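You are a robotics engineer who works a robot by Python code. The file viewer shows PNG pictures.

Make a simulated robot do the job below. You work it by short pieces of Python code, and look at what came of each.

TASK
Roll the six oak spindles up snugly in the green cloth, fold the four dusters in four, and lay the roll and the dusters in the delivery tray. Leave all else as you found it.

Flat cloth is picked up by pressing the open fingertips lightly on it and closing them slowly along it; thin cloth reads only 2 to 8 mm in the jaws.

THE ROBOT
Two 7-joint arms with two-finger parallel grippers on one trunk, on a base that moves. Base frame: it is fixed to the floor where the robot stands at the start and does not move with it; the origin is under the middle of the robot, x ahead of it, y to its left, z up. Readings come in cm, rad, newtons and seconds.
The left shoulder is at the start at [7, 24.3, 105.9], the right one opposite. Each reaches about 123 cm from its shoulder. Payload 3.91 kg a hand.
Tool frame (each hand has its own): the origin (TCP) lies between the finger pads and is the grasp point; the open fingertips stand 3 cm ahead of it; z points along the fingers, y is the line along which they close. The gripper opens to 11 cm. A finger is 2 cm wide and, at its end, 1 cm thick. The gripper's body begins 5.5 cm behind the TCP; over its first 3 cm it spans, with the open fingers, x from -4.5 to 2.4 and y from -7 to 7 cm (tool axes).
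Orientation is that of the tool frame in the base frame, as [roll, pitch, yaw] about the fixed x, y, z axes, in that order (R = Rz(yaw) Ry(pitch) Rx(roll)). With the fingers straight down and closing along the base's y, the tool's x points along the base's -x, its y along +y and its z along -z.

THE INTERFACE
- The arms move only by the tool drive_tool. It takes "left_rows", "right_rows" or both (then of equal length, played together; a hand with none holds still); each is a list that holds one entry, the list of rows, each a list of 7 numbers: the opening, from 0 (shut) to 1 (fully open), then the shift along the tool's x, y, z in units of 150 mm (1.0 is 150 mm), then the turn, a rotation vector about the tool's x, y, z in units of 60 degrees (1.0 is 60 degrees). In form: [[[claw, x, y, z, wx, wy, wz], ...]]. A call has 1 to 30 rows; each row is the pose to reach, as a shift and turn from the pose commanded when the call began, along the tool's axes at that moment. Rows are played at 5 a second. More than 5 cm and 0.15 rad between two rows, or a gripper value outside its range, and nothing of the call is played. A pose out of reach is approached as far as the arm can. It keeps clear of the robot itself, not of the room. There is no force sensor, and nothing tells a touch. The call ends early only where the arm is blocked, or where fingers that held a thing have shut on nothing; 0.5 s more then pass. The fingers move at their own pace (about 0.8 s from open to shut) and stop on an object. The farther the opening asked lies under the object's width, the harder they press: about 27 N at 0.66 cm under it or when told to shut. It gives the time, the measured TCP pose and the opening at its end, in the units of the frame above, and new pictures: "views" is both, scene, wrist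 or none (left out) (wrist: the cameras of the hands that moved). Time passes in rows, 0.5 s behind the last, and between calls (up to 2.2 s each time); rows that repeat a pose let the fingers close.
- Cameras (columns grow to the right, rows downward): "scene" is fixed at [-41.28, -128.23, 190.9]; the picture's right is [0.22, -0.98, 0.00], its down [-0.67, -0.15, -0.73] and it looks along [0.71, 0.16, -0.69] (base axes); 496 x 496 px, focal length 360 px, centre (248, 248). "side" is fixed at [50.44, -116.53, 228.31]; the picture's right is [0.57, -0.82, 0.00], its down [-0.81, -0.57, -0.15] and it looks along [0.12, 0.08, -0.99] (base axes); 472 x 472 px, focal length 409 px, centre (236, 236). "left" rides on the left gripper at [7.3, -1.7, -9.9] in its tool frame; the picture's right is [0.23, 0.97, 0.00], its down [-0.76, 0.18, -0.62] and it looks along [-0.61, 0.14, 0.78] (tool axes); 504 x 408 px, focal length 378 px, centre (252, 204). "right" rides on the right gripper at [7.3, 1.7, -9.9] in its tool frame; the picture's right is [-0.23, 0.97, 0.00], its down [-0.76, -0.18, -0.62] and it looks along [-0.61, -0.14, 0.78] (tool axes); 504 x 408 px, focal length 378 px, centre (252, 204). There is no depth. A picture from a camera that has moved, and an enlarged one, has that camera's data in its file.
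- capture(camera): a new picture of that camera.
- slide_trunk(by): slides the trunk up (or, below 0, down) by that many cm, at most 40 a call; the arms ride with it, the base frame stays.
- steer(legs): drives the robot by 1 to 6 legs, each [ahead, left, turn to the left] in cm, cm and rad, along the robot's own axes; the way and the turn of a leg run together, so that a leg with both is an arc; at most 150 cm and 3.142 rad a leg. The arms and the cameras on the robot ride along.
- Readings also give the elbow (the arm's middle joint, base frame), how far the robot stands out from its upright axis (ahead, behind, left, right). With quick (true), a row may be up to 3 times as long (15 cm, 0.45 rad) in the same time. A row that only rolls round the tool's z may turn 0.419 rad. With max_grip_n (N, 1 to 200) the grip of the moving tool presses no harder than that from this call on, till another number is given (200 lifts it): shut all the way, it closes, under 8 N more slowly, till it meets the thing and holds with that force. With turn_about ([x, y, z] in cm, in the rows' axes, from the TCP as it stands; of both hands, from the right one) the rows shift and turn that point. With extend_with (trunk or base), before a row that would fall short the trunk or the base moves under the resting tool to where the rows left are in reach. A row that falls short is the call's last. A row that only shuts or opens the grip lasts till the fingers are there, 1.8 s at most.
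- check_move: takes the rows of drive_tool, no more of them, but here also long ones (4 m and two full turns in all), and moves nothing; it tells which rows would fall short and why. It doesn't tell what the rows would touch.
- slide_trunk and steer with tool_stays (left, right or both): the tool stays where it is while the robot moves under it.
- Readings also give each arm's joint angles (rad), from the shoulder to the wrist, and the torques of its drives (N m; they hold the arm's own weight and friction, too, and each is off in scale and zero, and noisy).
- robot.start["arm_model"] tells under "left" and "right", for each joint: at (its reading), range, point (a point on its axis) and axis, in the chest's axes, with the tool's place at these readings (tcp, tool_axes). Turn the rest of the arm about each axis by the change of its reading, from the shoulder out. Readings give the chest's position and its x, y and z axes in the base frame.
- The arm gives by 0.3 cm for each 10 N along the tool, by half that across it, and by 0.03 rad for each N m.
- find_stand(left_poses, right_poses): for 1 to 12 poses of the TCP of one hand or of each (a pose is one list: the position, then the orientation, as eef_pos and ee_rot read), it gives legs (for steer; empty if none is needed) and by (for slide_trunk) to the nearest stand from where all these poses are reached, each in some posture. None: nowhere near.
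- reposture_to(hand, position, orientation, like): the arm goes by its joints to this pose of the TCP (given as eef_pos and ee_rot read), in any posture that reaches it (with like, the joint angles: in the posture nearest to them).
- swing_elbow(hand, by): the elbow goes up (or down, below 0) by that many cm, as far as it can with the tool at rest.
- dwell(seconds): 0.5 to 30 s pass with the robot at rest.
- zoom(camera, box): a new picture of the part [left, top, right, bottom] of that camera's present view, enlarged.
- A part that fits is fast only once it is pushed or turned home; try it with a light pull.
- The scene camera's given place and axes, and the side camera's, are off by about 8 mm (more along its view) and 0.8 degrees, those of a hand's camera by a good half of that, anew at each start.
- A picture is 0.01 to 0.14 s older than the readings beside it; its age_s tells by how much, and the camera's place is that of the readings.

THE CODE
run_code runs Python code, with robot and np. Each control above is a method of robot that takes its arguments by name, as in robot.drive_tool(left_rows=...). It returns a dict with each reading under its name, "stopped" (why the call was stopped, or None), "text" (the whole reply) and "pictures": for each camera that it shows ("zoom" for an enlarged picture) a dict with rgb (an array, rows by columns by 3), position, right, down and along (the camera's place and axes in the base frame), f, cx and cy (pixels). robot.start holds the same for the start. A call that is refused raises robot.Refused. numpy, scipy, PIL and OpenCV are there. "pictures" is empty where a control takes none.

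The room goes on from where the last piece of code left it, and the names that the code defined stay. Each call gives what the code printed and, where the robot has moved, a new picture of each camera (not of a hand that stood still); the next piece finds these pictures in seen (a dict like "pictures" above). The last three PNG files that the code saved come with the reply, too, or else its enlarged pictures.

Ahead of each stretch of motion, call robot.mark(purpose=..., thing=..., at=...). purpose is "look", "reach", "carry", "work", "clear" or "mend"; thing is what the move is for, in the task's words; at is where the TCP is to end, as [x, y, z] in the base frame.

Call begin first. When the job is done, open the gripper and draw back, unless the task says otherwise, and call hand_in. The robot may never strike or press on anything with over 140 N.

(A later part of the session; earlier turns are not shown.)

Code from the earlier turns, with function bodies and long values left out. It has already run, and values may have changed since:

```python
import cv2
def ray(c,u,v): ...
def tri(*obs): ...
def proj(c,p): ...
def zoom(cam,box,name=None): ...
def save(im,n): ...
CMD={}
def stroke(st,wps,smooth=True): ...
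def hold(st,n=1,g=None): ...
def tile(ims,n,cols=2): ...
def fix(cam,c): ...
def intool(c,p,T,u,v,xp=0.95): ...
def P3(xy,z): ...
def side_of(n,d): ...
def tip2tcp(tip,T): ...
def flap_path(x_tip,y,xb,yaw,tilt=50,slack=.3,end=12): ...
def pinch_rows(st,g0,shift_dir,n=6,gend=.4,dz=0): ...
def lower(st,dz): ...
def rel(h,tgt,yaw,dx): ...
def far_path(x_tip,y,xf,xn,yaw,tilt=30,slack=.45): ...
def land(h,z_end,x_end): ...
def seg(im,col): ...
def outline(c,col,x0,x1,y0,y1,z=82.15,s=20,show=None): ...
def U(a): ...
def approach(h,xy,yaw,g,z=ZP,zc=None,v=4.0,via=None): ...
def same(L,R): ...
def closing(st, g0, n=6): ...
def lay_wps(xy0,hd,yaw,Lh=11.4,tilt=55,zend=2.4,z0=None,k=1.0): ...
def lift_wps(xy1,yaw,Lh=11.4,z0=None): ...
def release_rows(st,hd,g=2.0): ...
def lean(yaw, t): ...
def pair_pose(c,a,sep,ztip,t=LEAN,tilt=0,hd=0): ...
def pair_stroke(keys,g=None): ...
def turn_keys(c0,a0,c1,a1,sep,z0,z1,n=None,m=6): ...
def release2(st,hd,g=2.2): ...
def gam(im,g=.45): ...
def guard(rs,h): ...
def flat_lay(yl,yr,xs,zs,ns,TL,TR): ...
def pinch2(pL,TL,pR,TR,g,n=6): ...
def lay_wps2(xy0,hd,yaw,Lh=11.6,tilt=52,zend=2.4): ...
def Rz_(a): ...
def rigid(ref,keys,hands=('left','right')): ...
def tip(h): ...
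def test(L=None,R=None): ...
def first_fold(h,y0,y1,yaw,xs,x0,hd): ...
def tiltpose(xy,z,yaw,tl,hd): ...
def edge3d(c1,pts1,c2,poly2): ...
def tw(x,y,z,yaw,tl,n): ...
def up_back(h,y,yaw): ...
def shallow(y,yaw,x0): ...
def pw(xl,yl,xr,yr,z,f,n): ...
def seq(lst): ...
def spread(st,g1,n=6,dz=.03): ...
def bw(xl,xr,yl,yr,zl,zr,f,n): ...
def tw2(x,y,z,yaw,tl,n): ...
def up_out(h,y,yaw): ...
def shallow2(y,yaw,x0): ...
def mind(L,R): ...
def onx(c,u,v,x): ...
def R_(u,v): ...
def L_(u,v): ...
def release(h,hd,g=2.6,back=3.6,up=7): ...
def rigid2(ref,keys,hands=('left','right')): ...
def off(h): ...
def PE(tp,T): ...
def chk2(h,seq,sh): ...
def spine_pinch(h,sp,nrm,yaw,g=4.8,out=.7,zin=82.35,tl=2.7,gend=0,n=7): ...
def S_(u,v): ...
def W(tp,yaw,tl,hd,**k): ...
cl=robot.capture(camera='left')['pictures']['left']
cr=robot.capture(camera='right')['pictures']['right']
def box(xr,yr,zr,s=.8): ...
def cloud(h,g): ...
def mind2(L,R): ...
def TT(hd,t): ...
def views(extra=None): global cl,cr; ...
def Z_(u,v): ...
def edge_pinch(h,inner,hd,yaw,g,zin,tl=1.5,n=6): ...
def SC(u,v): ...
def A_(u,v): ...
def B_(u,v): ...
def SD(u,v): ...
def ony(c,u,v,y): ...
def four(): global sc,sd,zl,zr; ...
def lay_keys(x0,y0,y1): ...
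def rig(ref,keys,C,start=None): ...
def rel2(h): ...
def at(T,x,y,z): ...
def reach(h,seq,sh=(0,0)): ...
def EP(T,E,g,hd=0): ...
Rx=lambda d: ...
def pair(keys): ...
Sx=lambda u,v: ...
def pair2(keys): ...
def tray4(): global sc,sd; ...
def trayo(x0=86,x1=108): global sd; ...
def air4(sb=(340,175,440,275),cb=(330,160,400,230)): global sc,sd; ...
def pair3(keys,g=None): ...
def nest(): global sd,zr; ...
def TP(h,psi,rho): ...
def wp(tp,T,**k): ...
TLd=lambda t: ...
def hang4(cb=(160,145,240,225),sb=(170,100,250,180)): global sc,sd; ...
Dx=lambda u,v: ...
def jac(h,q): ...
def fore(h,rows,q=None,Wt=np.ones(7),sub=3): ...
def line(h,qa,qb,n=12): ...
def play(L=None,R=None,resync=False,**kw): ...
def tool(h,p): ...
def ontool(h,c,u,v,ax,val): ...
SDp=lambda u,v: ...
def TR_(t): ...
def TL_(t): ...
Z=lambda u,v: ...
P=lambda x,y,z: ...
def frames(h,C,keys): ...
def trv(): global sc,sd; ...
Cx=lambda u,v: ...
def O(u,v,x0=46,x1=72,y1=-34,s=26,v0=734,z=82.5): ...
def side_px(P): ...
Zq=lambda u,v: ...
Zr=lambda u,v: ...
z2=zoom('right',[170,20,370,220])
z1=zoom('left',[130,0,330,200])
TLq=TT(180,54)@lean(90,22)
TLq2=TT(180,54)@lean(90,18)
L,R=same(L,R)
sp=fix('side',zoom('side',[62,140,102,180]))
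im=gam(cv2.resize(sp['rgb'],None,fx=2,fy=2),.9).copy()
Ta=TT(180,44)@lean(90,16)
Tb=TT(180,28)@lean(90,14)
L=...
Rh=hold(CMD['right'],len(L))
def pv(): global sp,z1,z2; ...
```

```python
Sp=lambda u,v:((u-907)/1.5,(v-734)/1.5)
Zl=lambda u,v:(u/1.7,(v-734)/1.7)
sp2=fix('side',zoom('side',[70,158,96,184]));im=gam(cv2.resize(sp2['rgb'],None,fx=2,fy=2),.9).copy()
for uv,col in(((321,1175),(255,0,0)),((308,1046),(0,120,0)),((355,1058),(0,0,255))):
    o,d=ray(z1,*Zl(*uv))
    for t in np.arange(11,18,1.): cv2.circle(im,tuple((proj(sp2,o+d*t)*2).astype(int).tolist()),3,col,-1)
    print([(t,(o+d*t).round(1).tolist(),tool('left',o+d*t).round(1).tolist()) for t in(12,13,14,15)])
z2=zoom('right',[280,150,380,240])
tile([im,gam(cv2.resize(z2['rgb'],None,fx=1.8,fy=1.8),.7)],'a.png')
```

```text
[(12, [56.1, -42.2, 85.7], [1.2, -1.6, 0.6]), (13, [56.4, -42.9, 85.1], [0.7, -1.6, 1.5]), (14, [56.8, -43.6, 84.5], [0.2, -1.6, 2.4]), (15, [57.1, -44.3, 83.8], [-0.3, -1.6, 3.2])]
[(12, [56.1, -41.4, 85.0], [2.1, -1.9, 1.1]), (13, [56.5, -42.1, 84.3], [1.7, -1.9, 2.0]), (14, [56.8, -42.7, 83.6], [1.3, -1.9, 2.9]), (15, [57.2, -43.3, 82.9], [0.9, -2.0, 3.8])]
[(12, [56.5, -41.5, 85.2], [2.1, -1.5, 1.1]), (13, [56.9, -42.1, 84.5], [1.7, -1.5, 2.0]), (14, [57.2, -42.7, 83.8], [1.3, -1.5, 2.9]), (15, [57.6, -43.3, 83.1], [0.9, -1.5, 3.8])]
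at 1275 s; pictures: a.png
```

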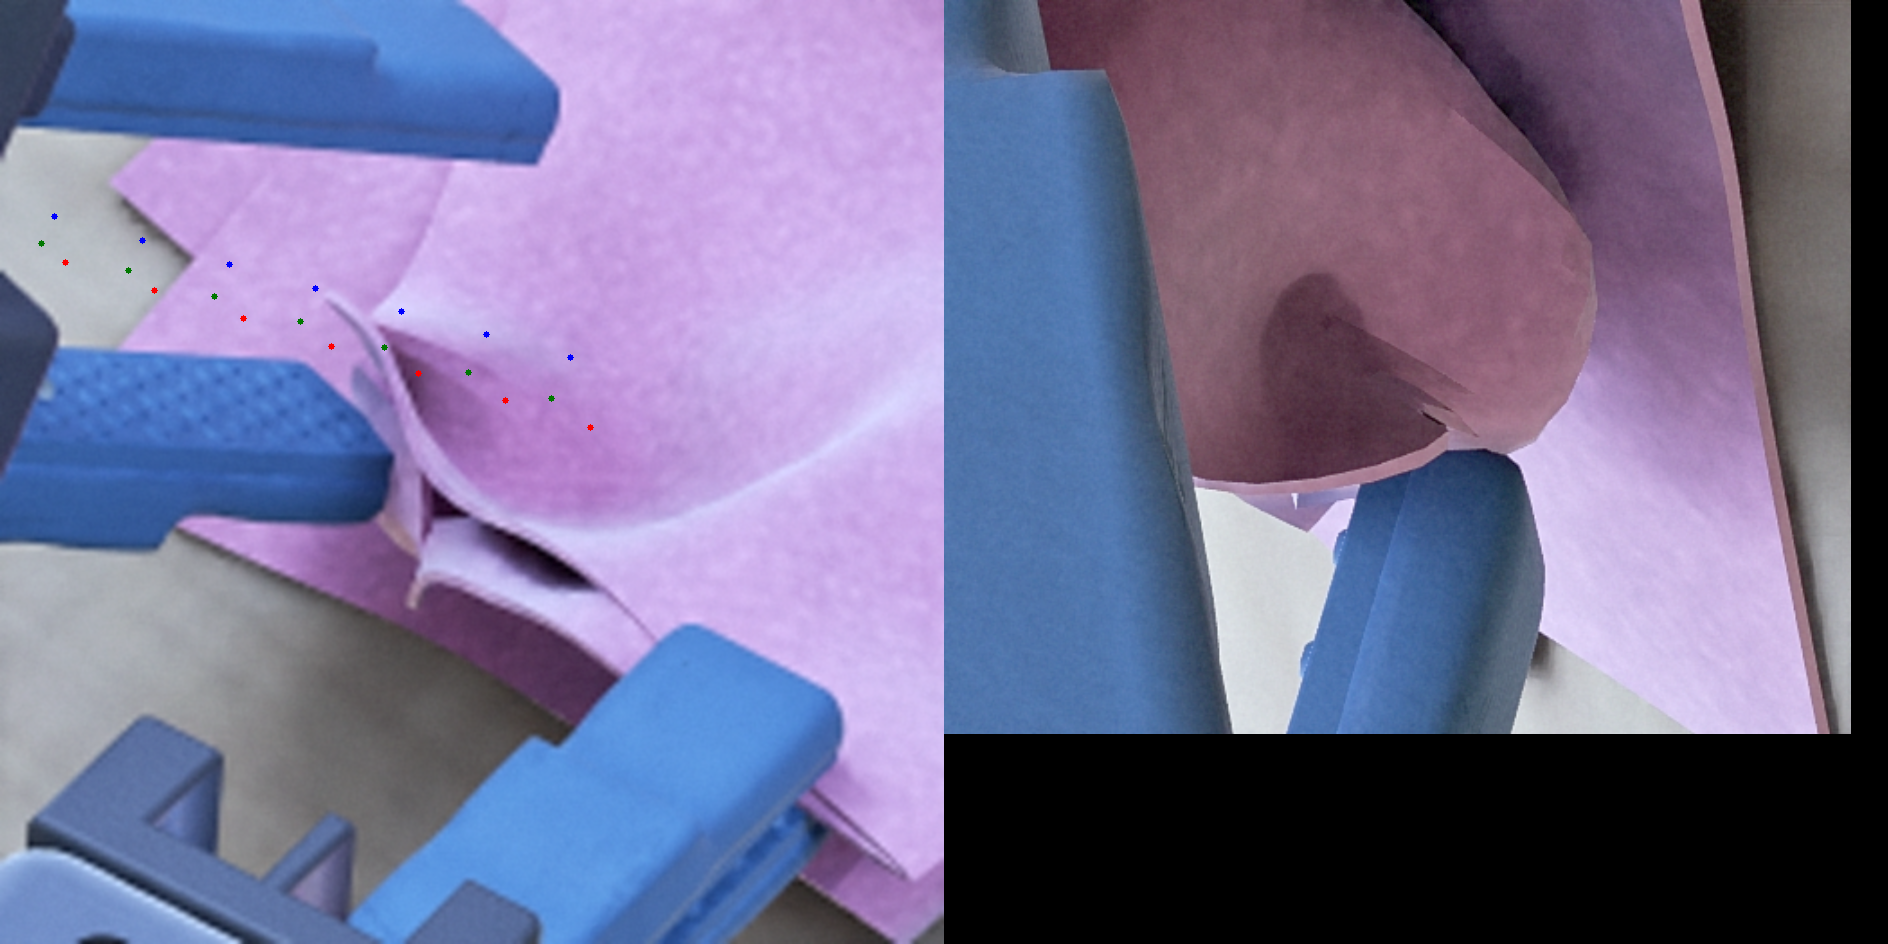

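```python
robot.mark(purpose='mend',thing='pink duster',at=[51,-43.5,88.5])
L=stroke(CMD['left'],[dict(p=EP(TT(180,38)@lean(90,16),[54.2,-43.7,84.6],5),T=TT(180,38)@lean(90,16),g=5,n=3),dict(p=EP(TLq,[50.8,-44.4,84.0],7),T=TLq,g=7,n=4)])
R=hold(CMD['right'],2)+stroke(CMD['right'],[wp([57.6,-51.9,90.8],TT(180,51)@lean(-90,10),n=5)])
L,R=same(L,R);print(mind2(L,R));assert mind2(L,R)[0]>1.0
try: play(L=L,R=R)
except RuntimeError as e: print(e)
pv()
```

```text
(2.24, 3, [-5.5, -3.5, -7.5], [-5.5, 2.7, -7.5])
left wrist nearly straight 0.68 elbow forecast 120
left at [ 51.55 -43.2   88.4 ] err [-0.   -0.02 -0.05] rot err [0.002, -0.001, -0.004] gap 6.53 elbow [17.7, 4.1, 121.4] t 1276.9
right at [ 55.01 -52.39  91.92] err [ 0.    0.03 -0.15] rot err [-0.003, -0.003, -0.002] gap 0.26 elbow [58.2, -100.4, 117.9] t 1276.9
left at [ 50.65 -43.31  88.43] err [ 0.04 -0.03 -0.04] rot err [-0.004, 0.004, 0.002] gap 7.02 elbow [16.7, 4.3, 120.9] t 1277.7
right at [ 55.24 -52.35  92.5 ] err [-0.06  0.07 -0.16] rot err [-0.006, -0.006, -0.002] gap 0.26 elbow [58.2, -100.6, 118.2] t 1277.7
at 1278 s; pictures: scene, right, left, side, b.png
```

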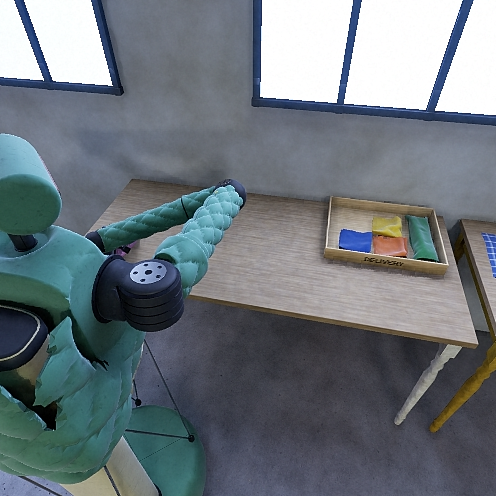

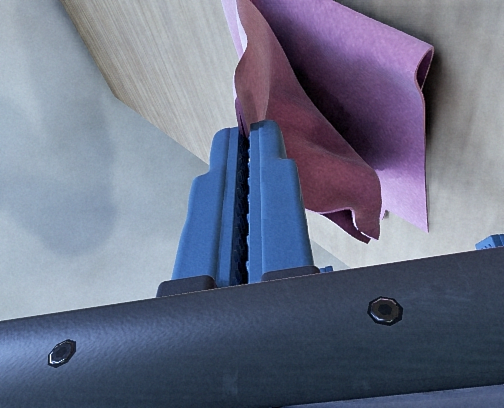

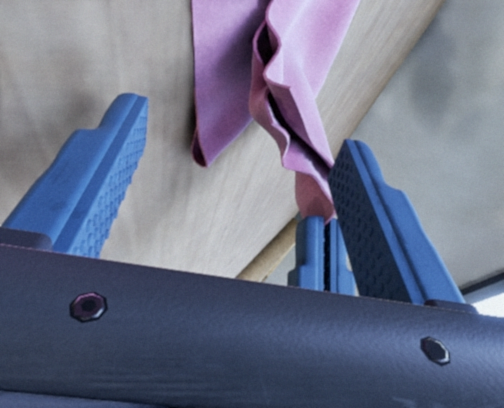

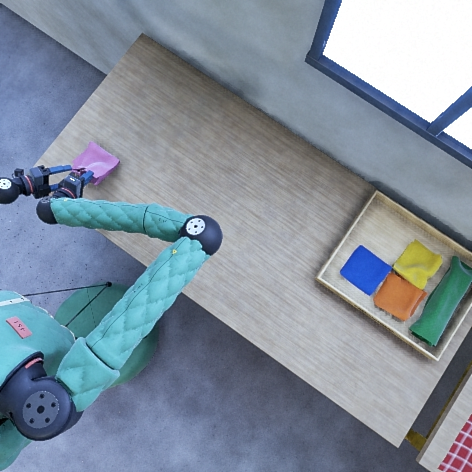

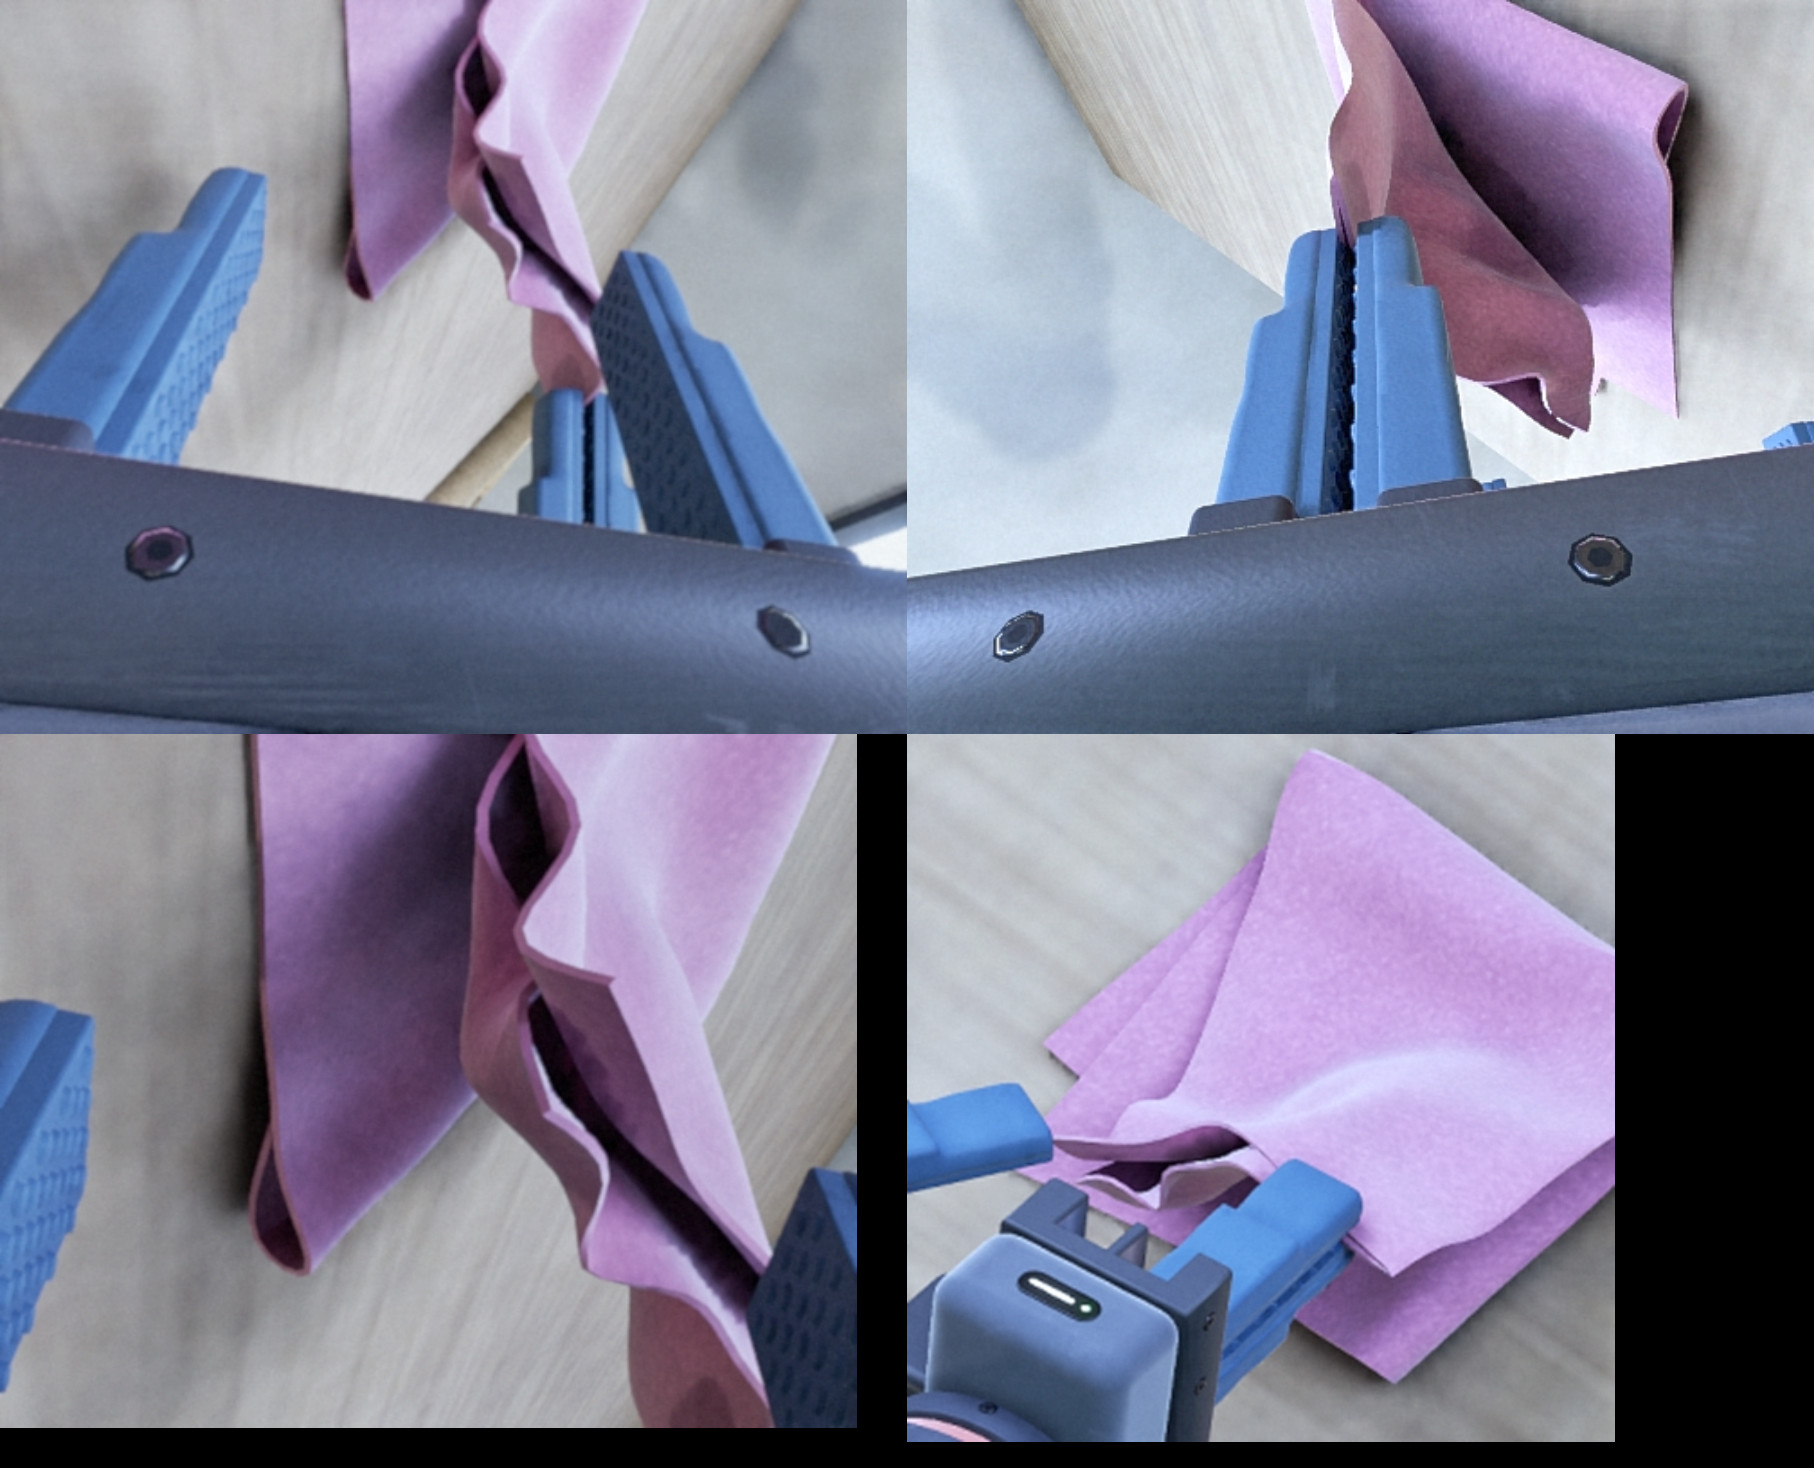

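```python
ci=tri((z1,*Zl(545,1112)),(cr,*R_(1588,431)),(sp,*Sp(1077,1178)));co=tri((z1,*Zl(613,978)),(cr,*R_(1566,437)),(sp,*Sp(1055,1139)));print(ci,co)
print('outer side edge');Eo=edge3d(z1,[Zl(*q) for q in((560,965),(522,930),(550,880),(578,825),(545,770))],sp,[Sp(*q) for q in((1055,1139),(1107,1137),(1128,1105),(1172,1098),(1190,1050),(1215,1000))])
print('inner hem');Ei=edge3d(z1,[Zl(*q) for q in((585,1140),(606,1180),(585,1260),(640,1290),(700,1300))],sp,[Sp(*q) for q in((1077,1178),(1100,1178),(1125,1192),(1157,1205),(1165,1172),(1215,1160),(1252,1150))])
print('inner side');Es=edge3d(z1,[Zl(*q) for q in((522,1040),(530,990))],cr,[R_(*q) for q in((1588,431),(1590,390),(1592,350),(1588,310),(1565,285))])
```

```text
(array([ 54.46, -44.33,  86.66]), [0.12, 0.13, 0.03]) (array([ 55.19, -43.06,  86.48]), [0.14, 0.25, 0.24])
outer side edge
(329.4117647058824, 135.88235294117646) [129. 269.] (array([ 55.65, -43.65,  85.57]), [0.05, 0.05])
(307.05882352941177, 115.29411764705883) [132. 269.] (array([ 55.69, -43.54,  85.01]), [0.13, 0.13])
(323.5294117647059, 85.88235294117648) [138. 261.] (array([ 56.17, -43.33,  84.8 ]), [0.01, 0.01])
(340.0, 53.529411764705884) [177. 242.] (array([ 57.68, -43.74,  84.16]), [0.01, 0.01])
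(320.5882352941177, 21.176470588235293) [177. 242.] (array([ 57.7 , -43.41,  83.49]), [0.0, 0.0])
inner hem
(344.11764705882354, 238.82352941176472) [175. 291.] (array([ 55.98, -46.11,  86.54]), [0.0, 0.0])
(356.47058823529414, 262.3529411764706) [172. 292.] (array([ 55.86, -46.29,  87.07]), [0.0, 0.0])
(344.11764705882354, 309.4117647058824) [163. 313.] (array([ 55.02, -46.75,  87.56]), [0.0, 0.0])
(376.47058823529414, 327.05882352941177) [140. 302.] (array([ 54.81, -46.21,  88.42]), [0.0, 0.0])
(411.7647058823529, 332.94117647058823) [200. 285.] (array([ 56.59, -47.83,  88.81]), [0.0, 0.0])
inner side
(307.05882352941177, 180.0) [380. 211.] (array([ 55.37, -44.76,  85.53]), [0.0, 0.0])
(311.7647058823529, 150.58823529411765) [380. 215.] (array([ 55.49, -44.17,  85.35]), [0.0, 0.0])
at 1278 s; pictures: none, as the robot has not moved
```

```python
robot.mark(purpose='reach',thing='pink duster',at=[55,-44.4,87.2])
Tg=TT(180,45)@lean(90,13)@Rz_(-25);print(Tg.round(2))
G=np.array([57.0,-45.0,85.1])
L=stroke(CMD['left'],[wp(G-3.8*Tg[:,2],Tg,g=4.8,n=5),wp(G,Tg,g=4.6,n=4)])
Rh=hold(CMD['right'],len(L));print(mind2(L,Rh));o=fore('left',L);print(o[-1][0].round(2),o[-1][1].round())
w=L[-1][0]+cloud('left',4.6)@Tg.T;print(w[:,2].min())
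assert mind2(L,Rh)[0]>1.0
try: play(L=L)
except RuntimeError as e: print(e)
pv()
```

```text
[[-0.15  0.71  0.69]
 [ 0.88  0.41 -0.22]
 [-0.44  0.57 -0.69]]
(0.35, 6, [-5.5, -2.7, -7.5], [-5.5, 3.5, -7.5])
[ 1.27  1.22 -1.92  2.36  0.17 -0.87  0.46] [ 24.   3. 119.]
82.7353323779345
Traceback (most recent call last):
  File "code430", line 7, in <module>
    assert mind2(L,Rh)[0]>1.0
           ^^^^^^^^^^^^^^^^^^
AssertionError
at 1278 s; pictures: none, as the robot has not moved
```

```python
for ll,lr,ro in((20,13,-22),(22,10,-22),(20,15,-20)):
    Tg=TT(180,45)@lean(90,ll)@Rz_(ro);G=np.array([57.0,-45.1,85.1])
    L=stroke(CMD['left'],[wp(G-3.8*Tg[:,2],Tg,g=4.8,n=5),wp(G,Tg,g=4.6,n=4)])
    R=stroke(CMD['right'],[wp(tip('right'),TT(180,51)@lean(-90,lr),n=4)]);L,R=same(L,R)
    print(ll,lr,mind2(L,R))
Tg=TT(180,45)@lean(90,20)@Rz_(-22)
L=stroke(CMD['left'],[wp(G-3.8*Tg[:,2],Tg,g=4.8,n=5),wp(G,Tg,g=4.6,n=4)])
R=stroke(CMD['right'],[wp(tip('right'),TT(180,51)@lean(-90,13),n=4)]);L,R=same(L,R)
assert mind2(L,R)[0]>1.0
try: play(L=L,R=R)
except RuntimeError as e: print(e)
pv()
```

```text
20 13 (2.38, 9, [-5.5, -3.5, -9.1], [-5.5, 3.5, -7.5])
22 10 (2.21, 8, [-5.5, -3.5, -8.3], [-5.5, 3.5, -7.5])
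20 15 (2.88, 7, [-5.5, -3.5, -7.5], [-5.5, 3.5, -7.5])
left wrist nearly straight 0.68 elbow forecast 120
left at [ 52.58 -42.92  89.31] err [ 0.03 -0.04 -0.09] rot err [0.0, -0.001, -0.001] gap 4.81 elbow [17.7, 4.2, 121.6] t 1279.3
right at [ 55.32 -52.59  92.49] err [-0.01 -0.02 -0.15] rot err [-0.006, -0.002, -0.003] gap 0.26 elbow [58.1, -101.8, 118.2] t 1279.3
left at [ 54.99 -44.14  86.96] err [-0.02 -0.07 -0.13] rot err [-0.002, -0.002, -0.0] gap 4.52 elbow [21.2, 3.0, 120.4] t 1280.8
right at [ 55.29 -52.59  92.49] err [-0.04 -0.02 -0.15] rot err [-0.006, -0.002, -0.003] gap 0.26 elbow [58.1, -101.8, 118.2] t 1280.8
at 1281 s; pictures: scene, left, side, b.png
```

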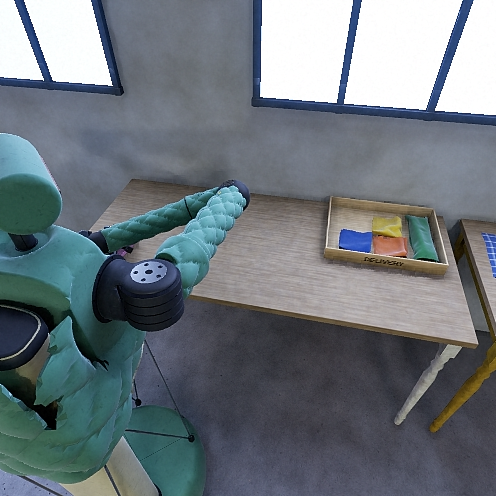

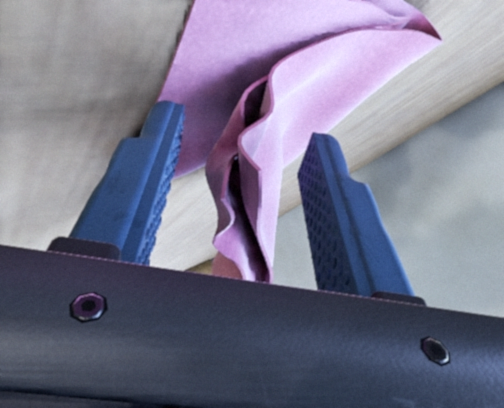

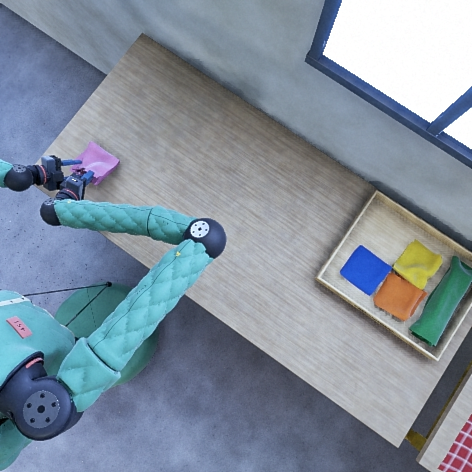

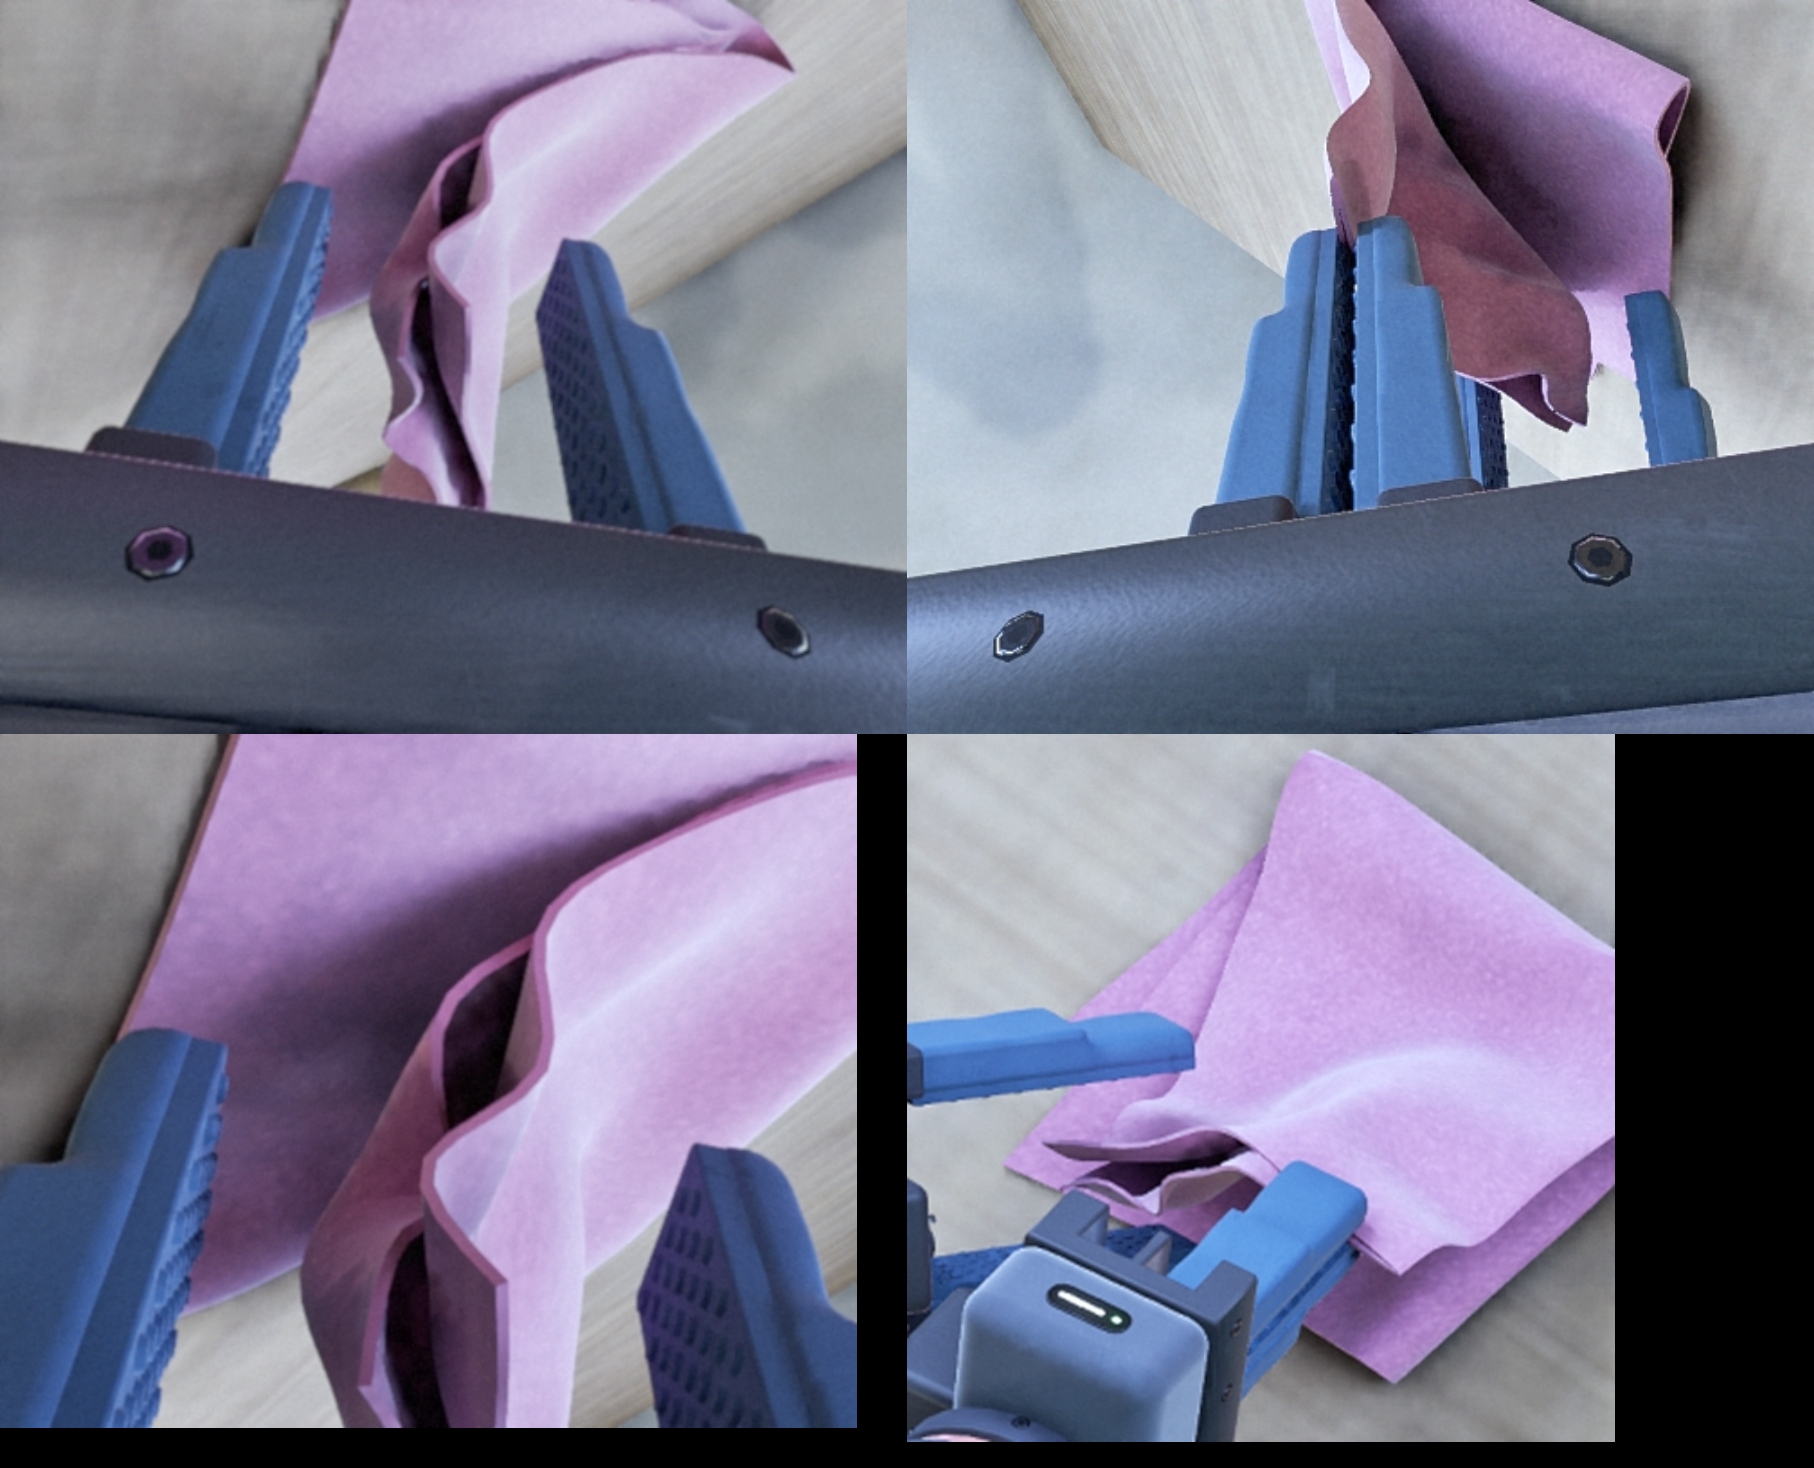

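```python
print(tool('left',ci[0]).round(1),tool('left',co[0]).round(1))
T=CMD['left'][1]
L=stroke(CMD['left'],[dict(d=T@np.array([-.5,-.2,0]),g=3.2,n=2),dict(d=T@np.array([0,0,-.2]),g=0,n=6)],smooth=False);L+=hold(L[-1],1)
print(mind2(L,hold(CMD['right'],len(L))))
try: play(L=L)
except RuntimeError as e: print(e)
pv()
```

```text
[-0.  -0.6 -0.1] [1.2 0.3 0.1]
(1.9, 7, [-5.5, -3.5, -9.1], [-5.5, 3.5, -7.5])
left at [ 54.83 -44.58  87.24] err [ 0.09 -0.07 -0.12] rot err [-0.004, 0.003, 0.001] gap 0.29 elbow [21.4, 2.9, 120.3] t 1284.1
at 1284 s; pictures: scene, left, side, b.png
```

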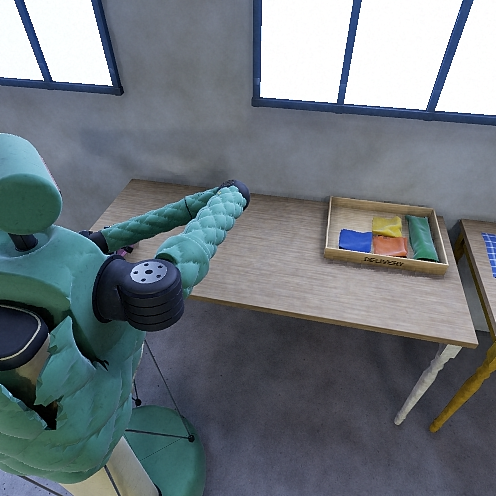

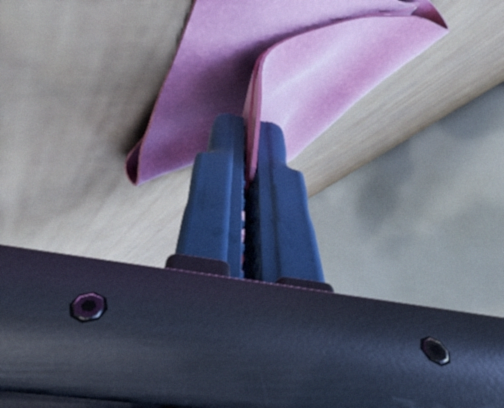

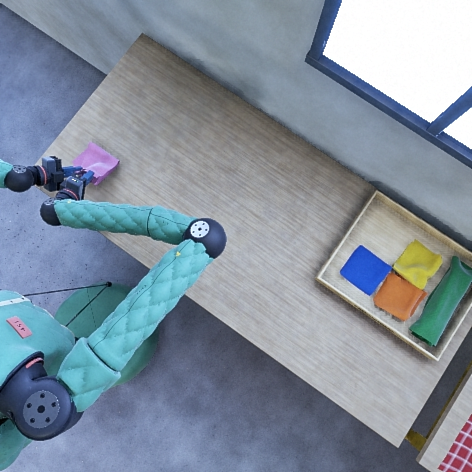

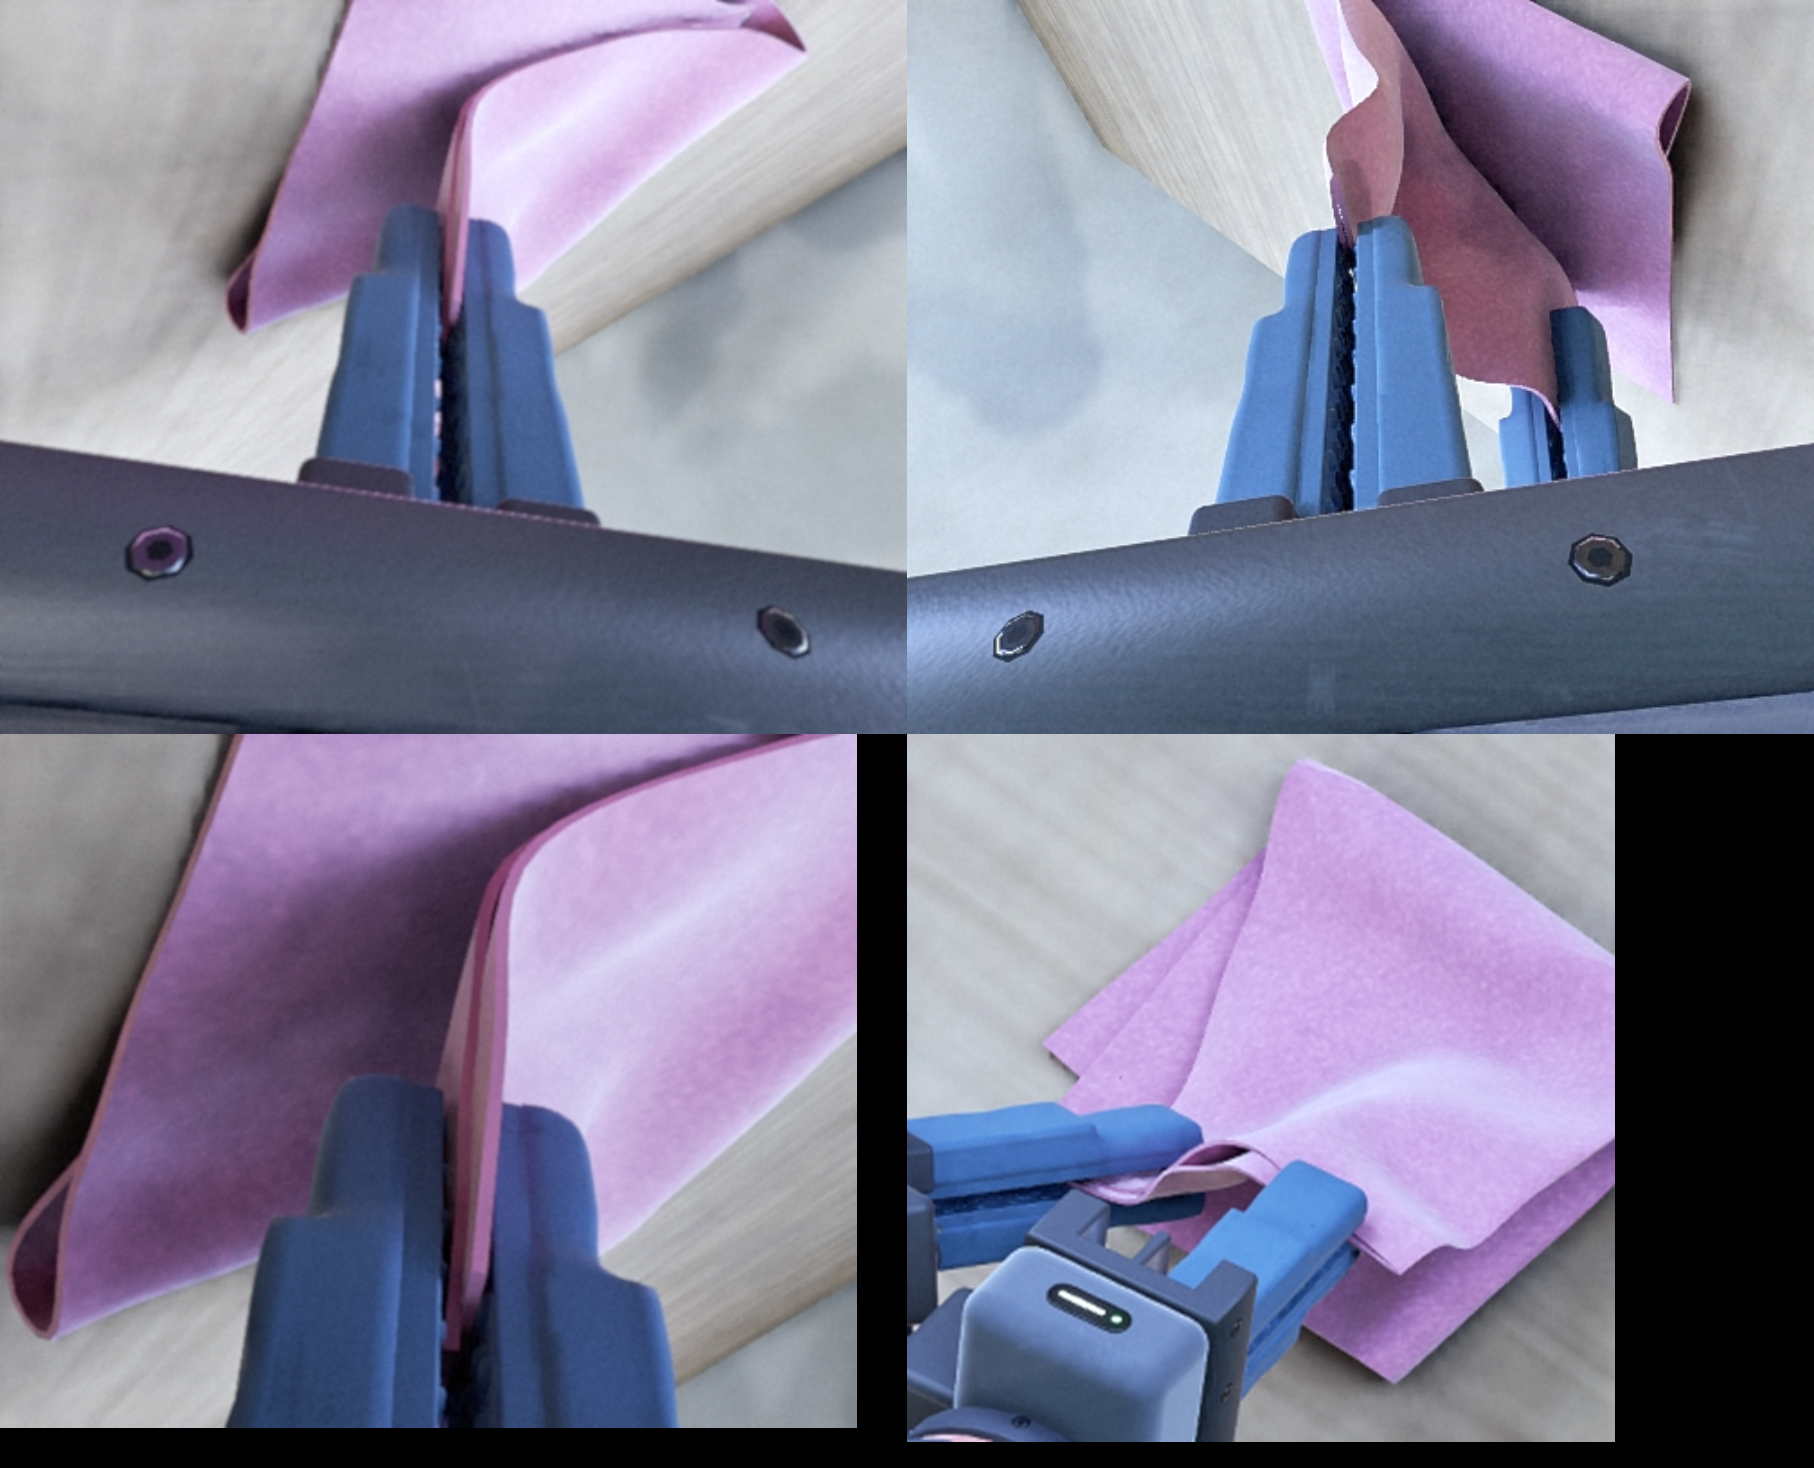

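```python
for p in([55.19,-43.06,86.48],[55.67,-43.6,85.3],[57.69,-43.6,83.8],[54.46,-44.33,86.66],[55.4,-44.5,85.45]): print(tool('left',p).round(1))
print('hem now');Ei=edge3d(cr,[R_(*q) for q in((1555,420),(1540,397),(1510,384),(1460,375))],sp,[Sp(*q) for q in((1075,1185),(1130,1200),(1150,1190),(1175,1170),(1215,1162),(1255,1152),(1285,1170))])
print([tool('left',p).round(1).tolist() for p in Ei]);print([tool('right',p).round(1).tolist() for p in Ei])
print(tip('left'),tip('right'),np.linalg.norm(tip('left')-tip('right')))
print('R crease corner',tool('right',tri((cr,*R_(1334,178)),(sp,*Sp(1399,1274)))[0]).round(1))
```

```text
[1.7 0.4 0.2]
[ 1.8 -0.1  1.5]
[2.4 0.6 3.8]
[ 0.5 -0.5  0.1]
[ 0.9 -0.6  1.5]
hem now
(360.0, 233.33333333333331) [131. 306.] (array([ 54.53, -45.9 ,  88.14]), [0.01, 0.01])
(351.6666666666667, 220.55555555555554) [154. 308.] (array([ 54.95, -46.7 ,  88.22]), [0.0, 0.0])
(335.0, 213.33333333333331) [171. 297.] (array([ 55.62, -47.13,  88.6 ]), [0.0, 0.0])
(307.22222222222223, 208.33333333333331) [191. 288.] (array([ 56.28, -48.06,  89.66]), [0.01, 0.01])
[[-1.6, -0.2, -0.3], [-2.3, -0.1, 0.2], [-2.9, 0.5, 0.5], [-4.3, 1.2, 0.6]]
[[-6.1, 3.9, 3.5], [-5.2, 3.5, 3.6], [-4.7, 2.8, 3.8], [-3.9, 1.6, 3.5]]
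[ 56.74 -45.54  85.36] [ 57.6 -51.9  90.8] 8.412350727465386
R crease corner [2.5 0.  1.7]
at 1284 s; pictures: none, as the robot has not moved
```

```python
def pk(x,y,z,tl,n,dy=8.2,dd=2.4,ll=11,lr=12):
    M=TT(180,tl);r=np.array([x,y,z],float)
    return wp(r+M@np.array([0,dy,-dd]),M@lean(90,ll),n=n),wp(r,M@lean(-90,lr),n=n)
def pkr(keys,**k):
    W_=[pk(*q,**k) for q in keys]
    return stroke(CMD['left'],[w[0] for w in W_]),stroke(CMD['right'],[w[1] for w in W_])
W1=[pk(58.2,-51.9,91.4,46,5,dy=8.0,ll=13)]+[pk(*q) for q in((61,-51.9,96.5,27,3.5),(63.5,-51.9,102.5,10,3.5),(63.5,-51.9,109,2,3.5),(63,-51.9,116.5,0,4.5))]
L=stroke(CMD['left'],[w[0] for w in W1]);R=stroke(CMD['right'],[w[1] for w in W1])
print(mind2(L,R),[round(float(np.linalg.norm((a[0]+3*a[1][:,2])-(b[0]+3*b[1][:,2]))),1) for a,b in zip(L,R)][:9]);test(L,R)
for h,r in(('left',L),('right',R)):
    o=fore(h,r);print(h,[(round(x[1][2]),round(float(x[0][3]),2),round(float(x[0][5]),2)) for x in o[::4]+[o[-1]]])
```

```text
(1.85, 1, [-5.5, -3.5, -9.1], [-5.5, 3.5, -7.5]) [8.3, 8.2, 8.1, 8.0, 8.1, 8.3, 8.4, 8.5, 8.5]
left 22 rows; max step 1.89 0.095
right 22 rows; max step 2.03 0.095
every row is in reach
left [(120, 2.34, -0.71), (122, 2.35, -0.81), (127, 2.29, -0.91), (132, 2.14, -1.1), (135, 2.08, -1.27), (137, 2.06, -1.37), (137, 2.06, -1.37)]
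right [(118, 2.11, -1.52), (119, 2.1, -1.5), (122, 2.04, -1.36), (125, 1.89, -1.35), (128, 1.82, -1.44), (131, 1.8, -1.5), (131, 1.79, -1.5)]
at 1284 s; pictures: scene, side
```

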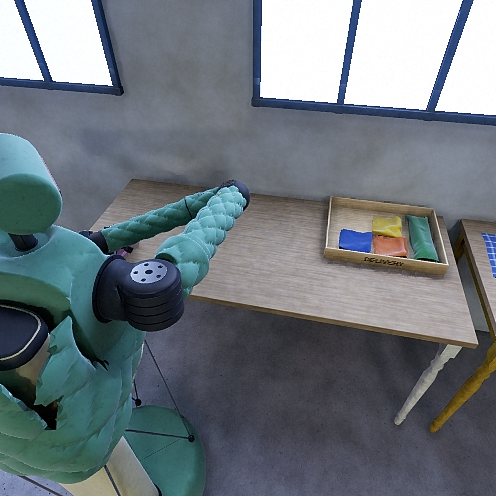

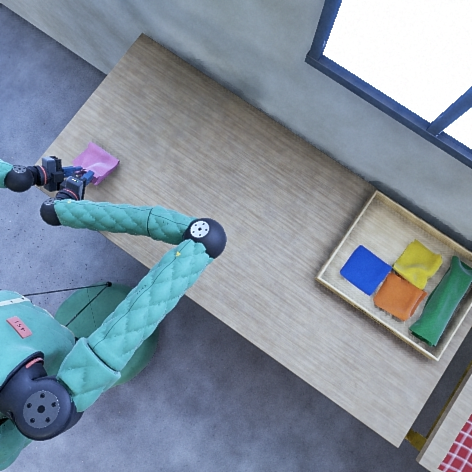

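```python
robot.mark(purpose='carry',thing='pink duster',at=R[-1][0].round(1).tolist())
try: play(L=L,R=R)
except RuntimeError as e: print(e)
sp=fix('side',zoom('side',[40,100,140,200]));zc=fix('scene',zoom('scene',[70,130,190,250]))
views([gam(cv2.resize(i['rgb'],None,fx=1.5,fy=1.5),.8) for i in(sp,zc)])
```

```text
left at [ 63.05 -43.19 116.95] err [ 0.05 -0.06 -0.09] rot err [-0.002, -0.005, -0.003] gap 0.29 elbow [29.8, -1.4, 137.4] t 1288.9
right at [ 63.05 -52.46 119.29] err [ 0.05  0.06 -0.14] rot err [-0.005, -0.002, -0.001] gap 0.26 elbow [58.2, -106.1, 130.7] t 1288.9
at 1290 s; pictures: scene, right, left, side, b.png
```

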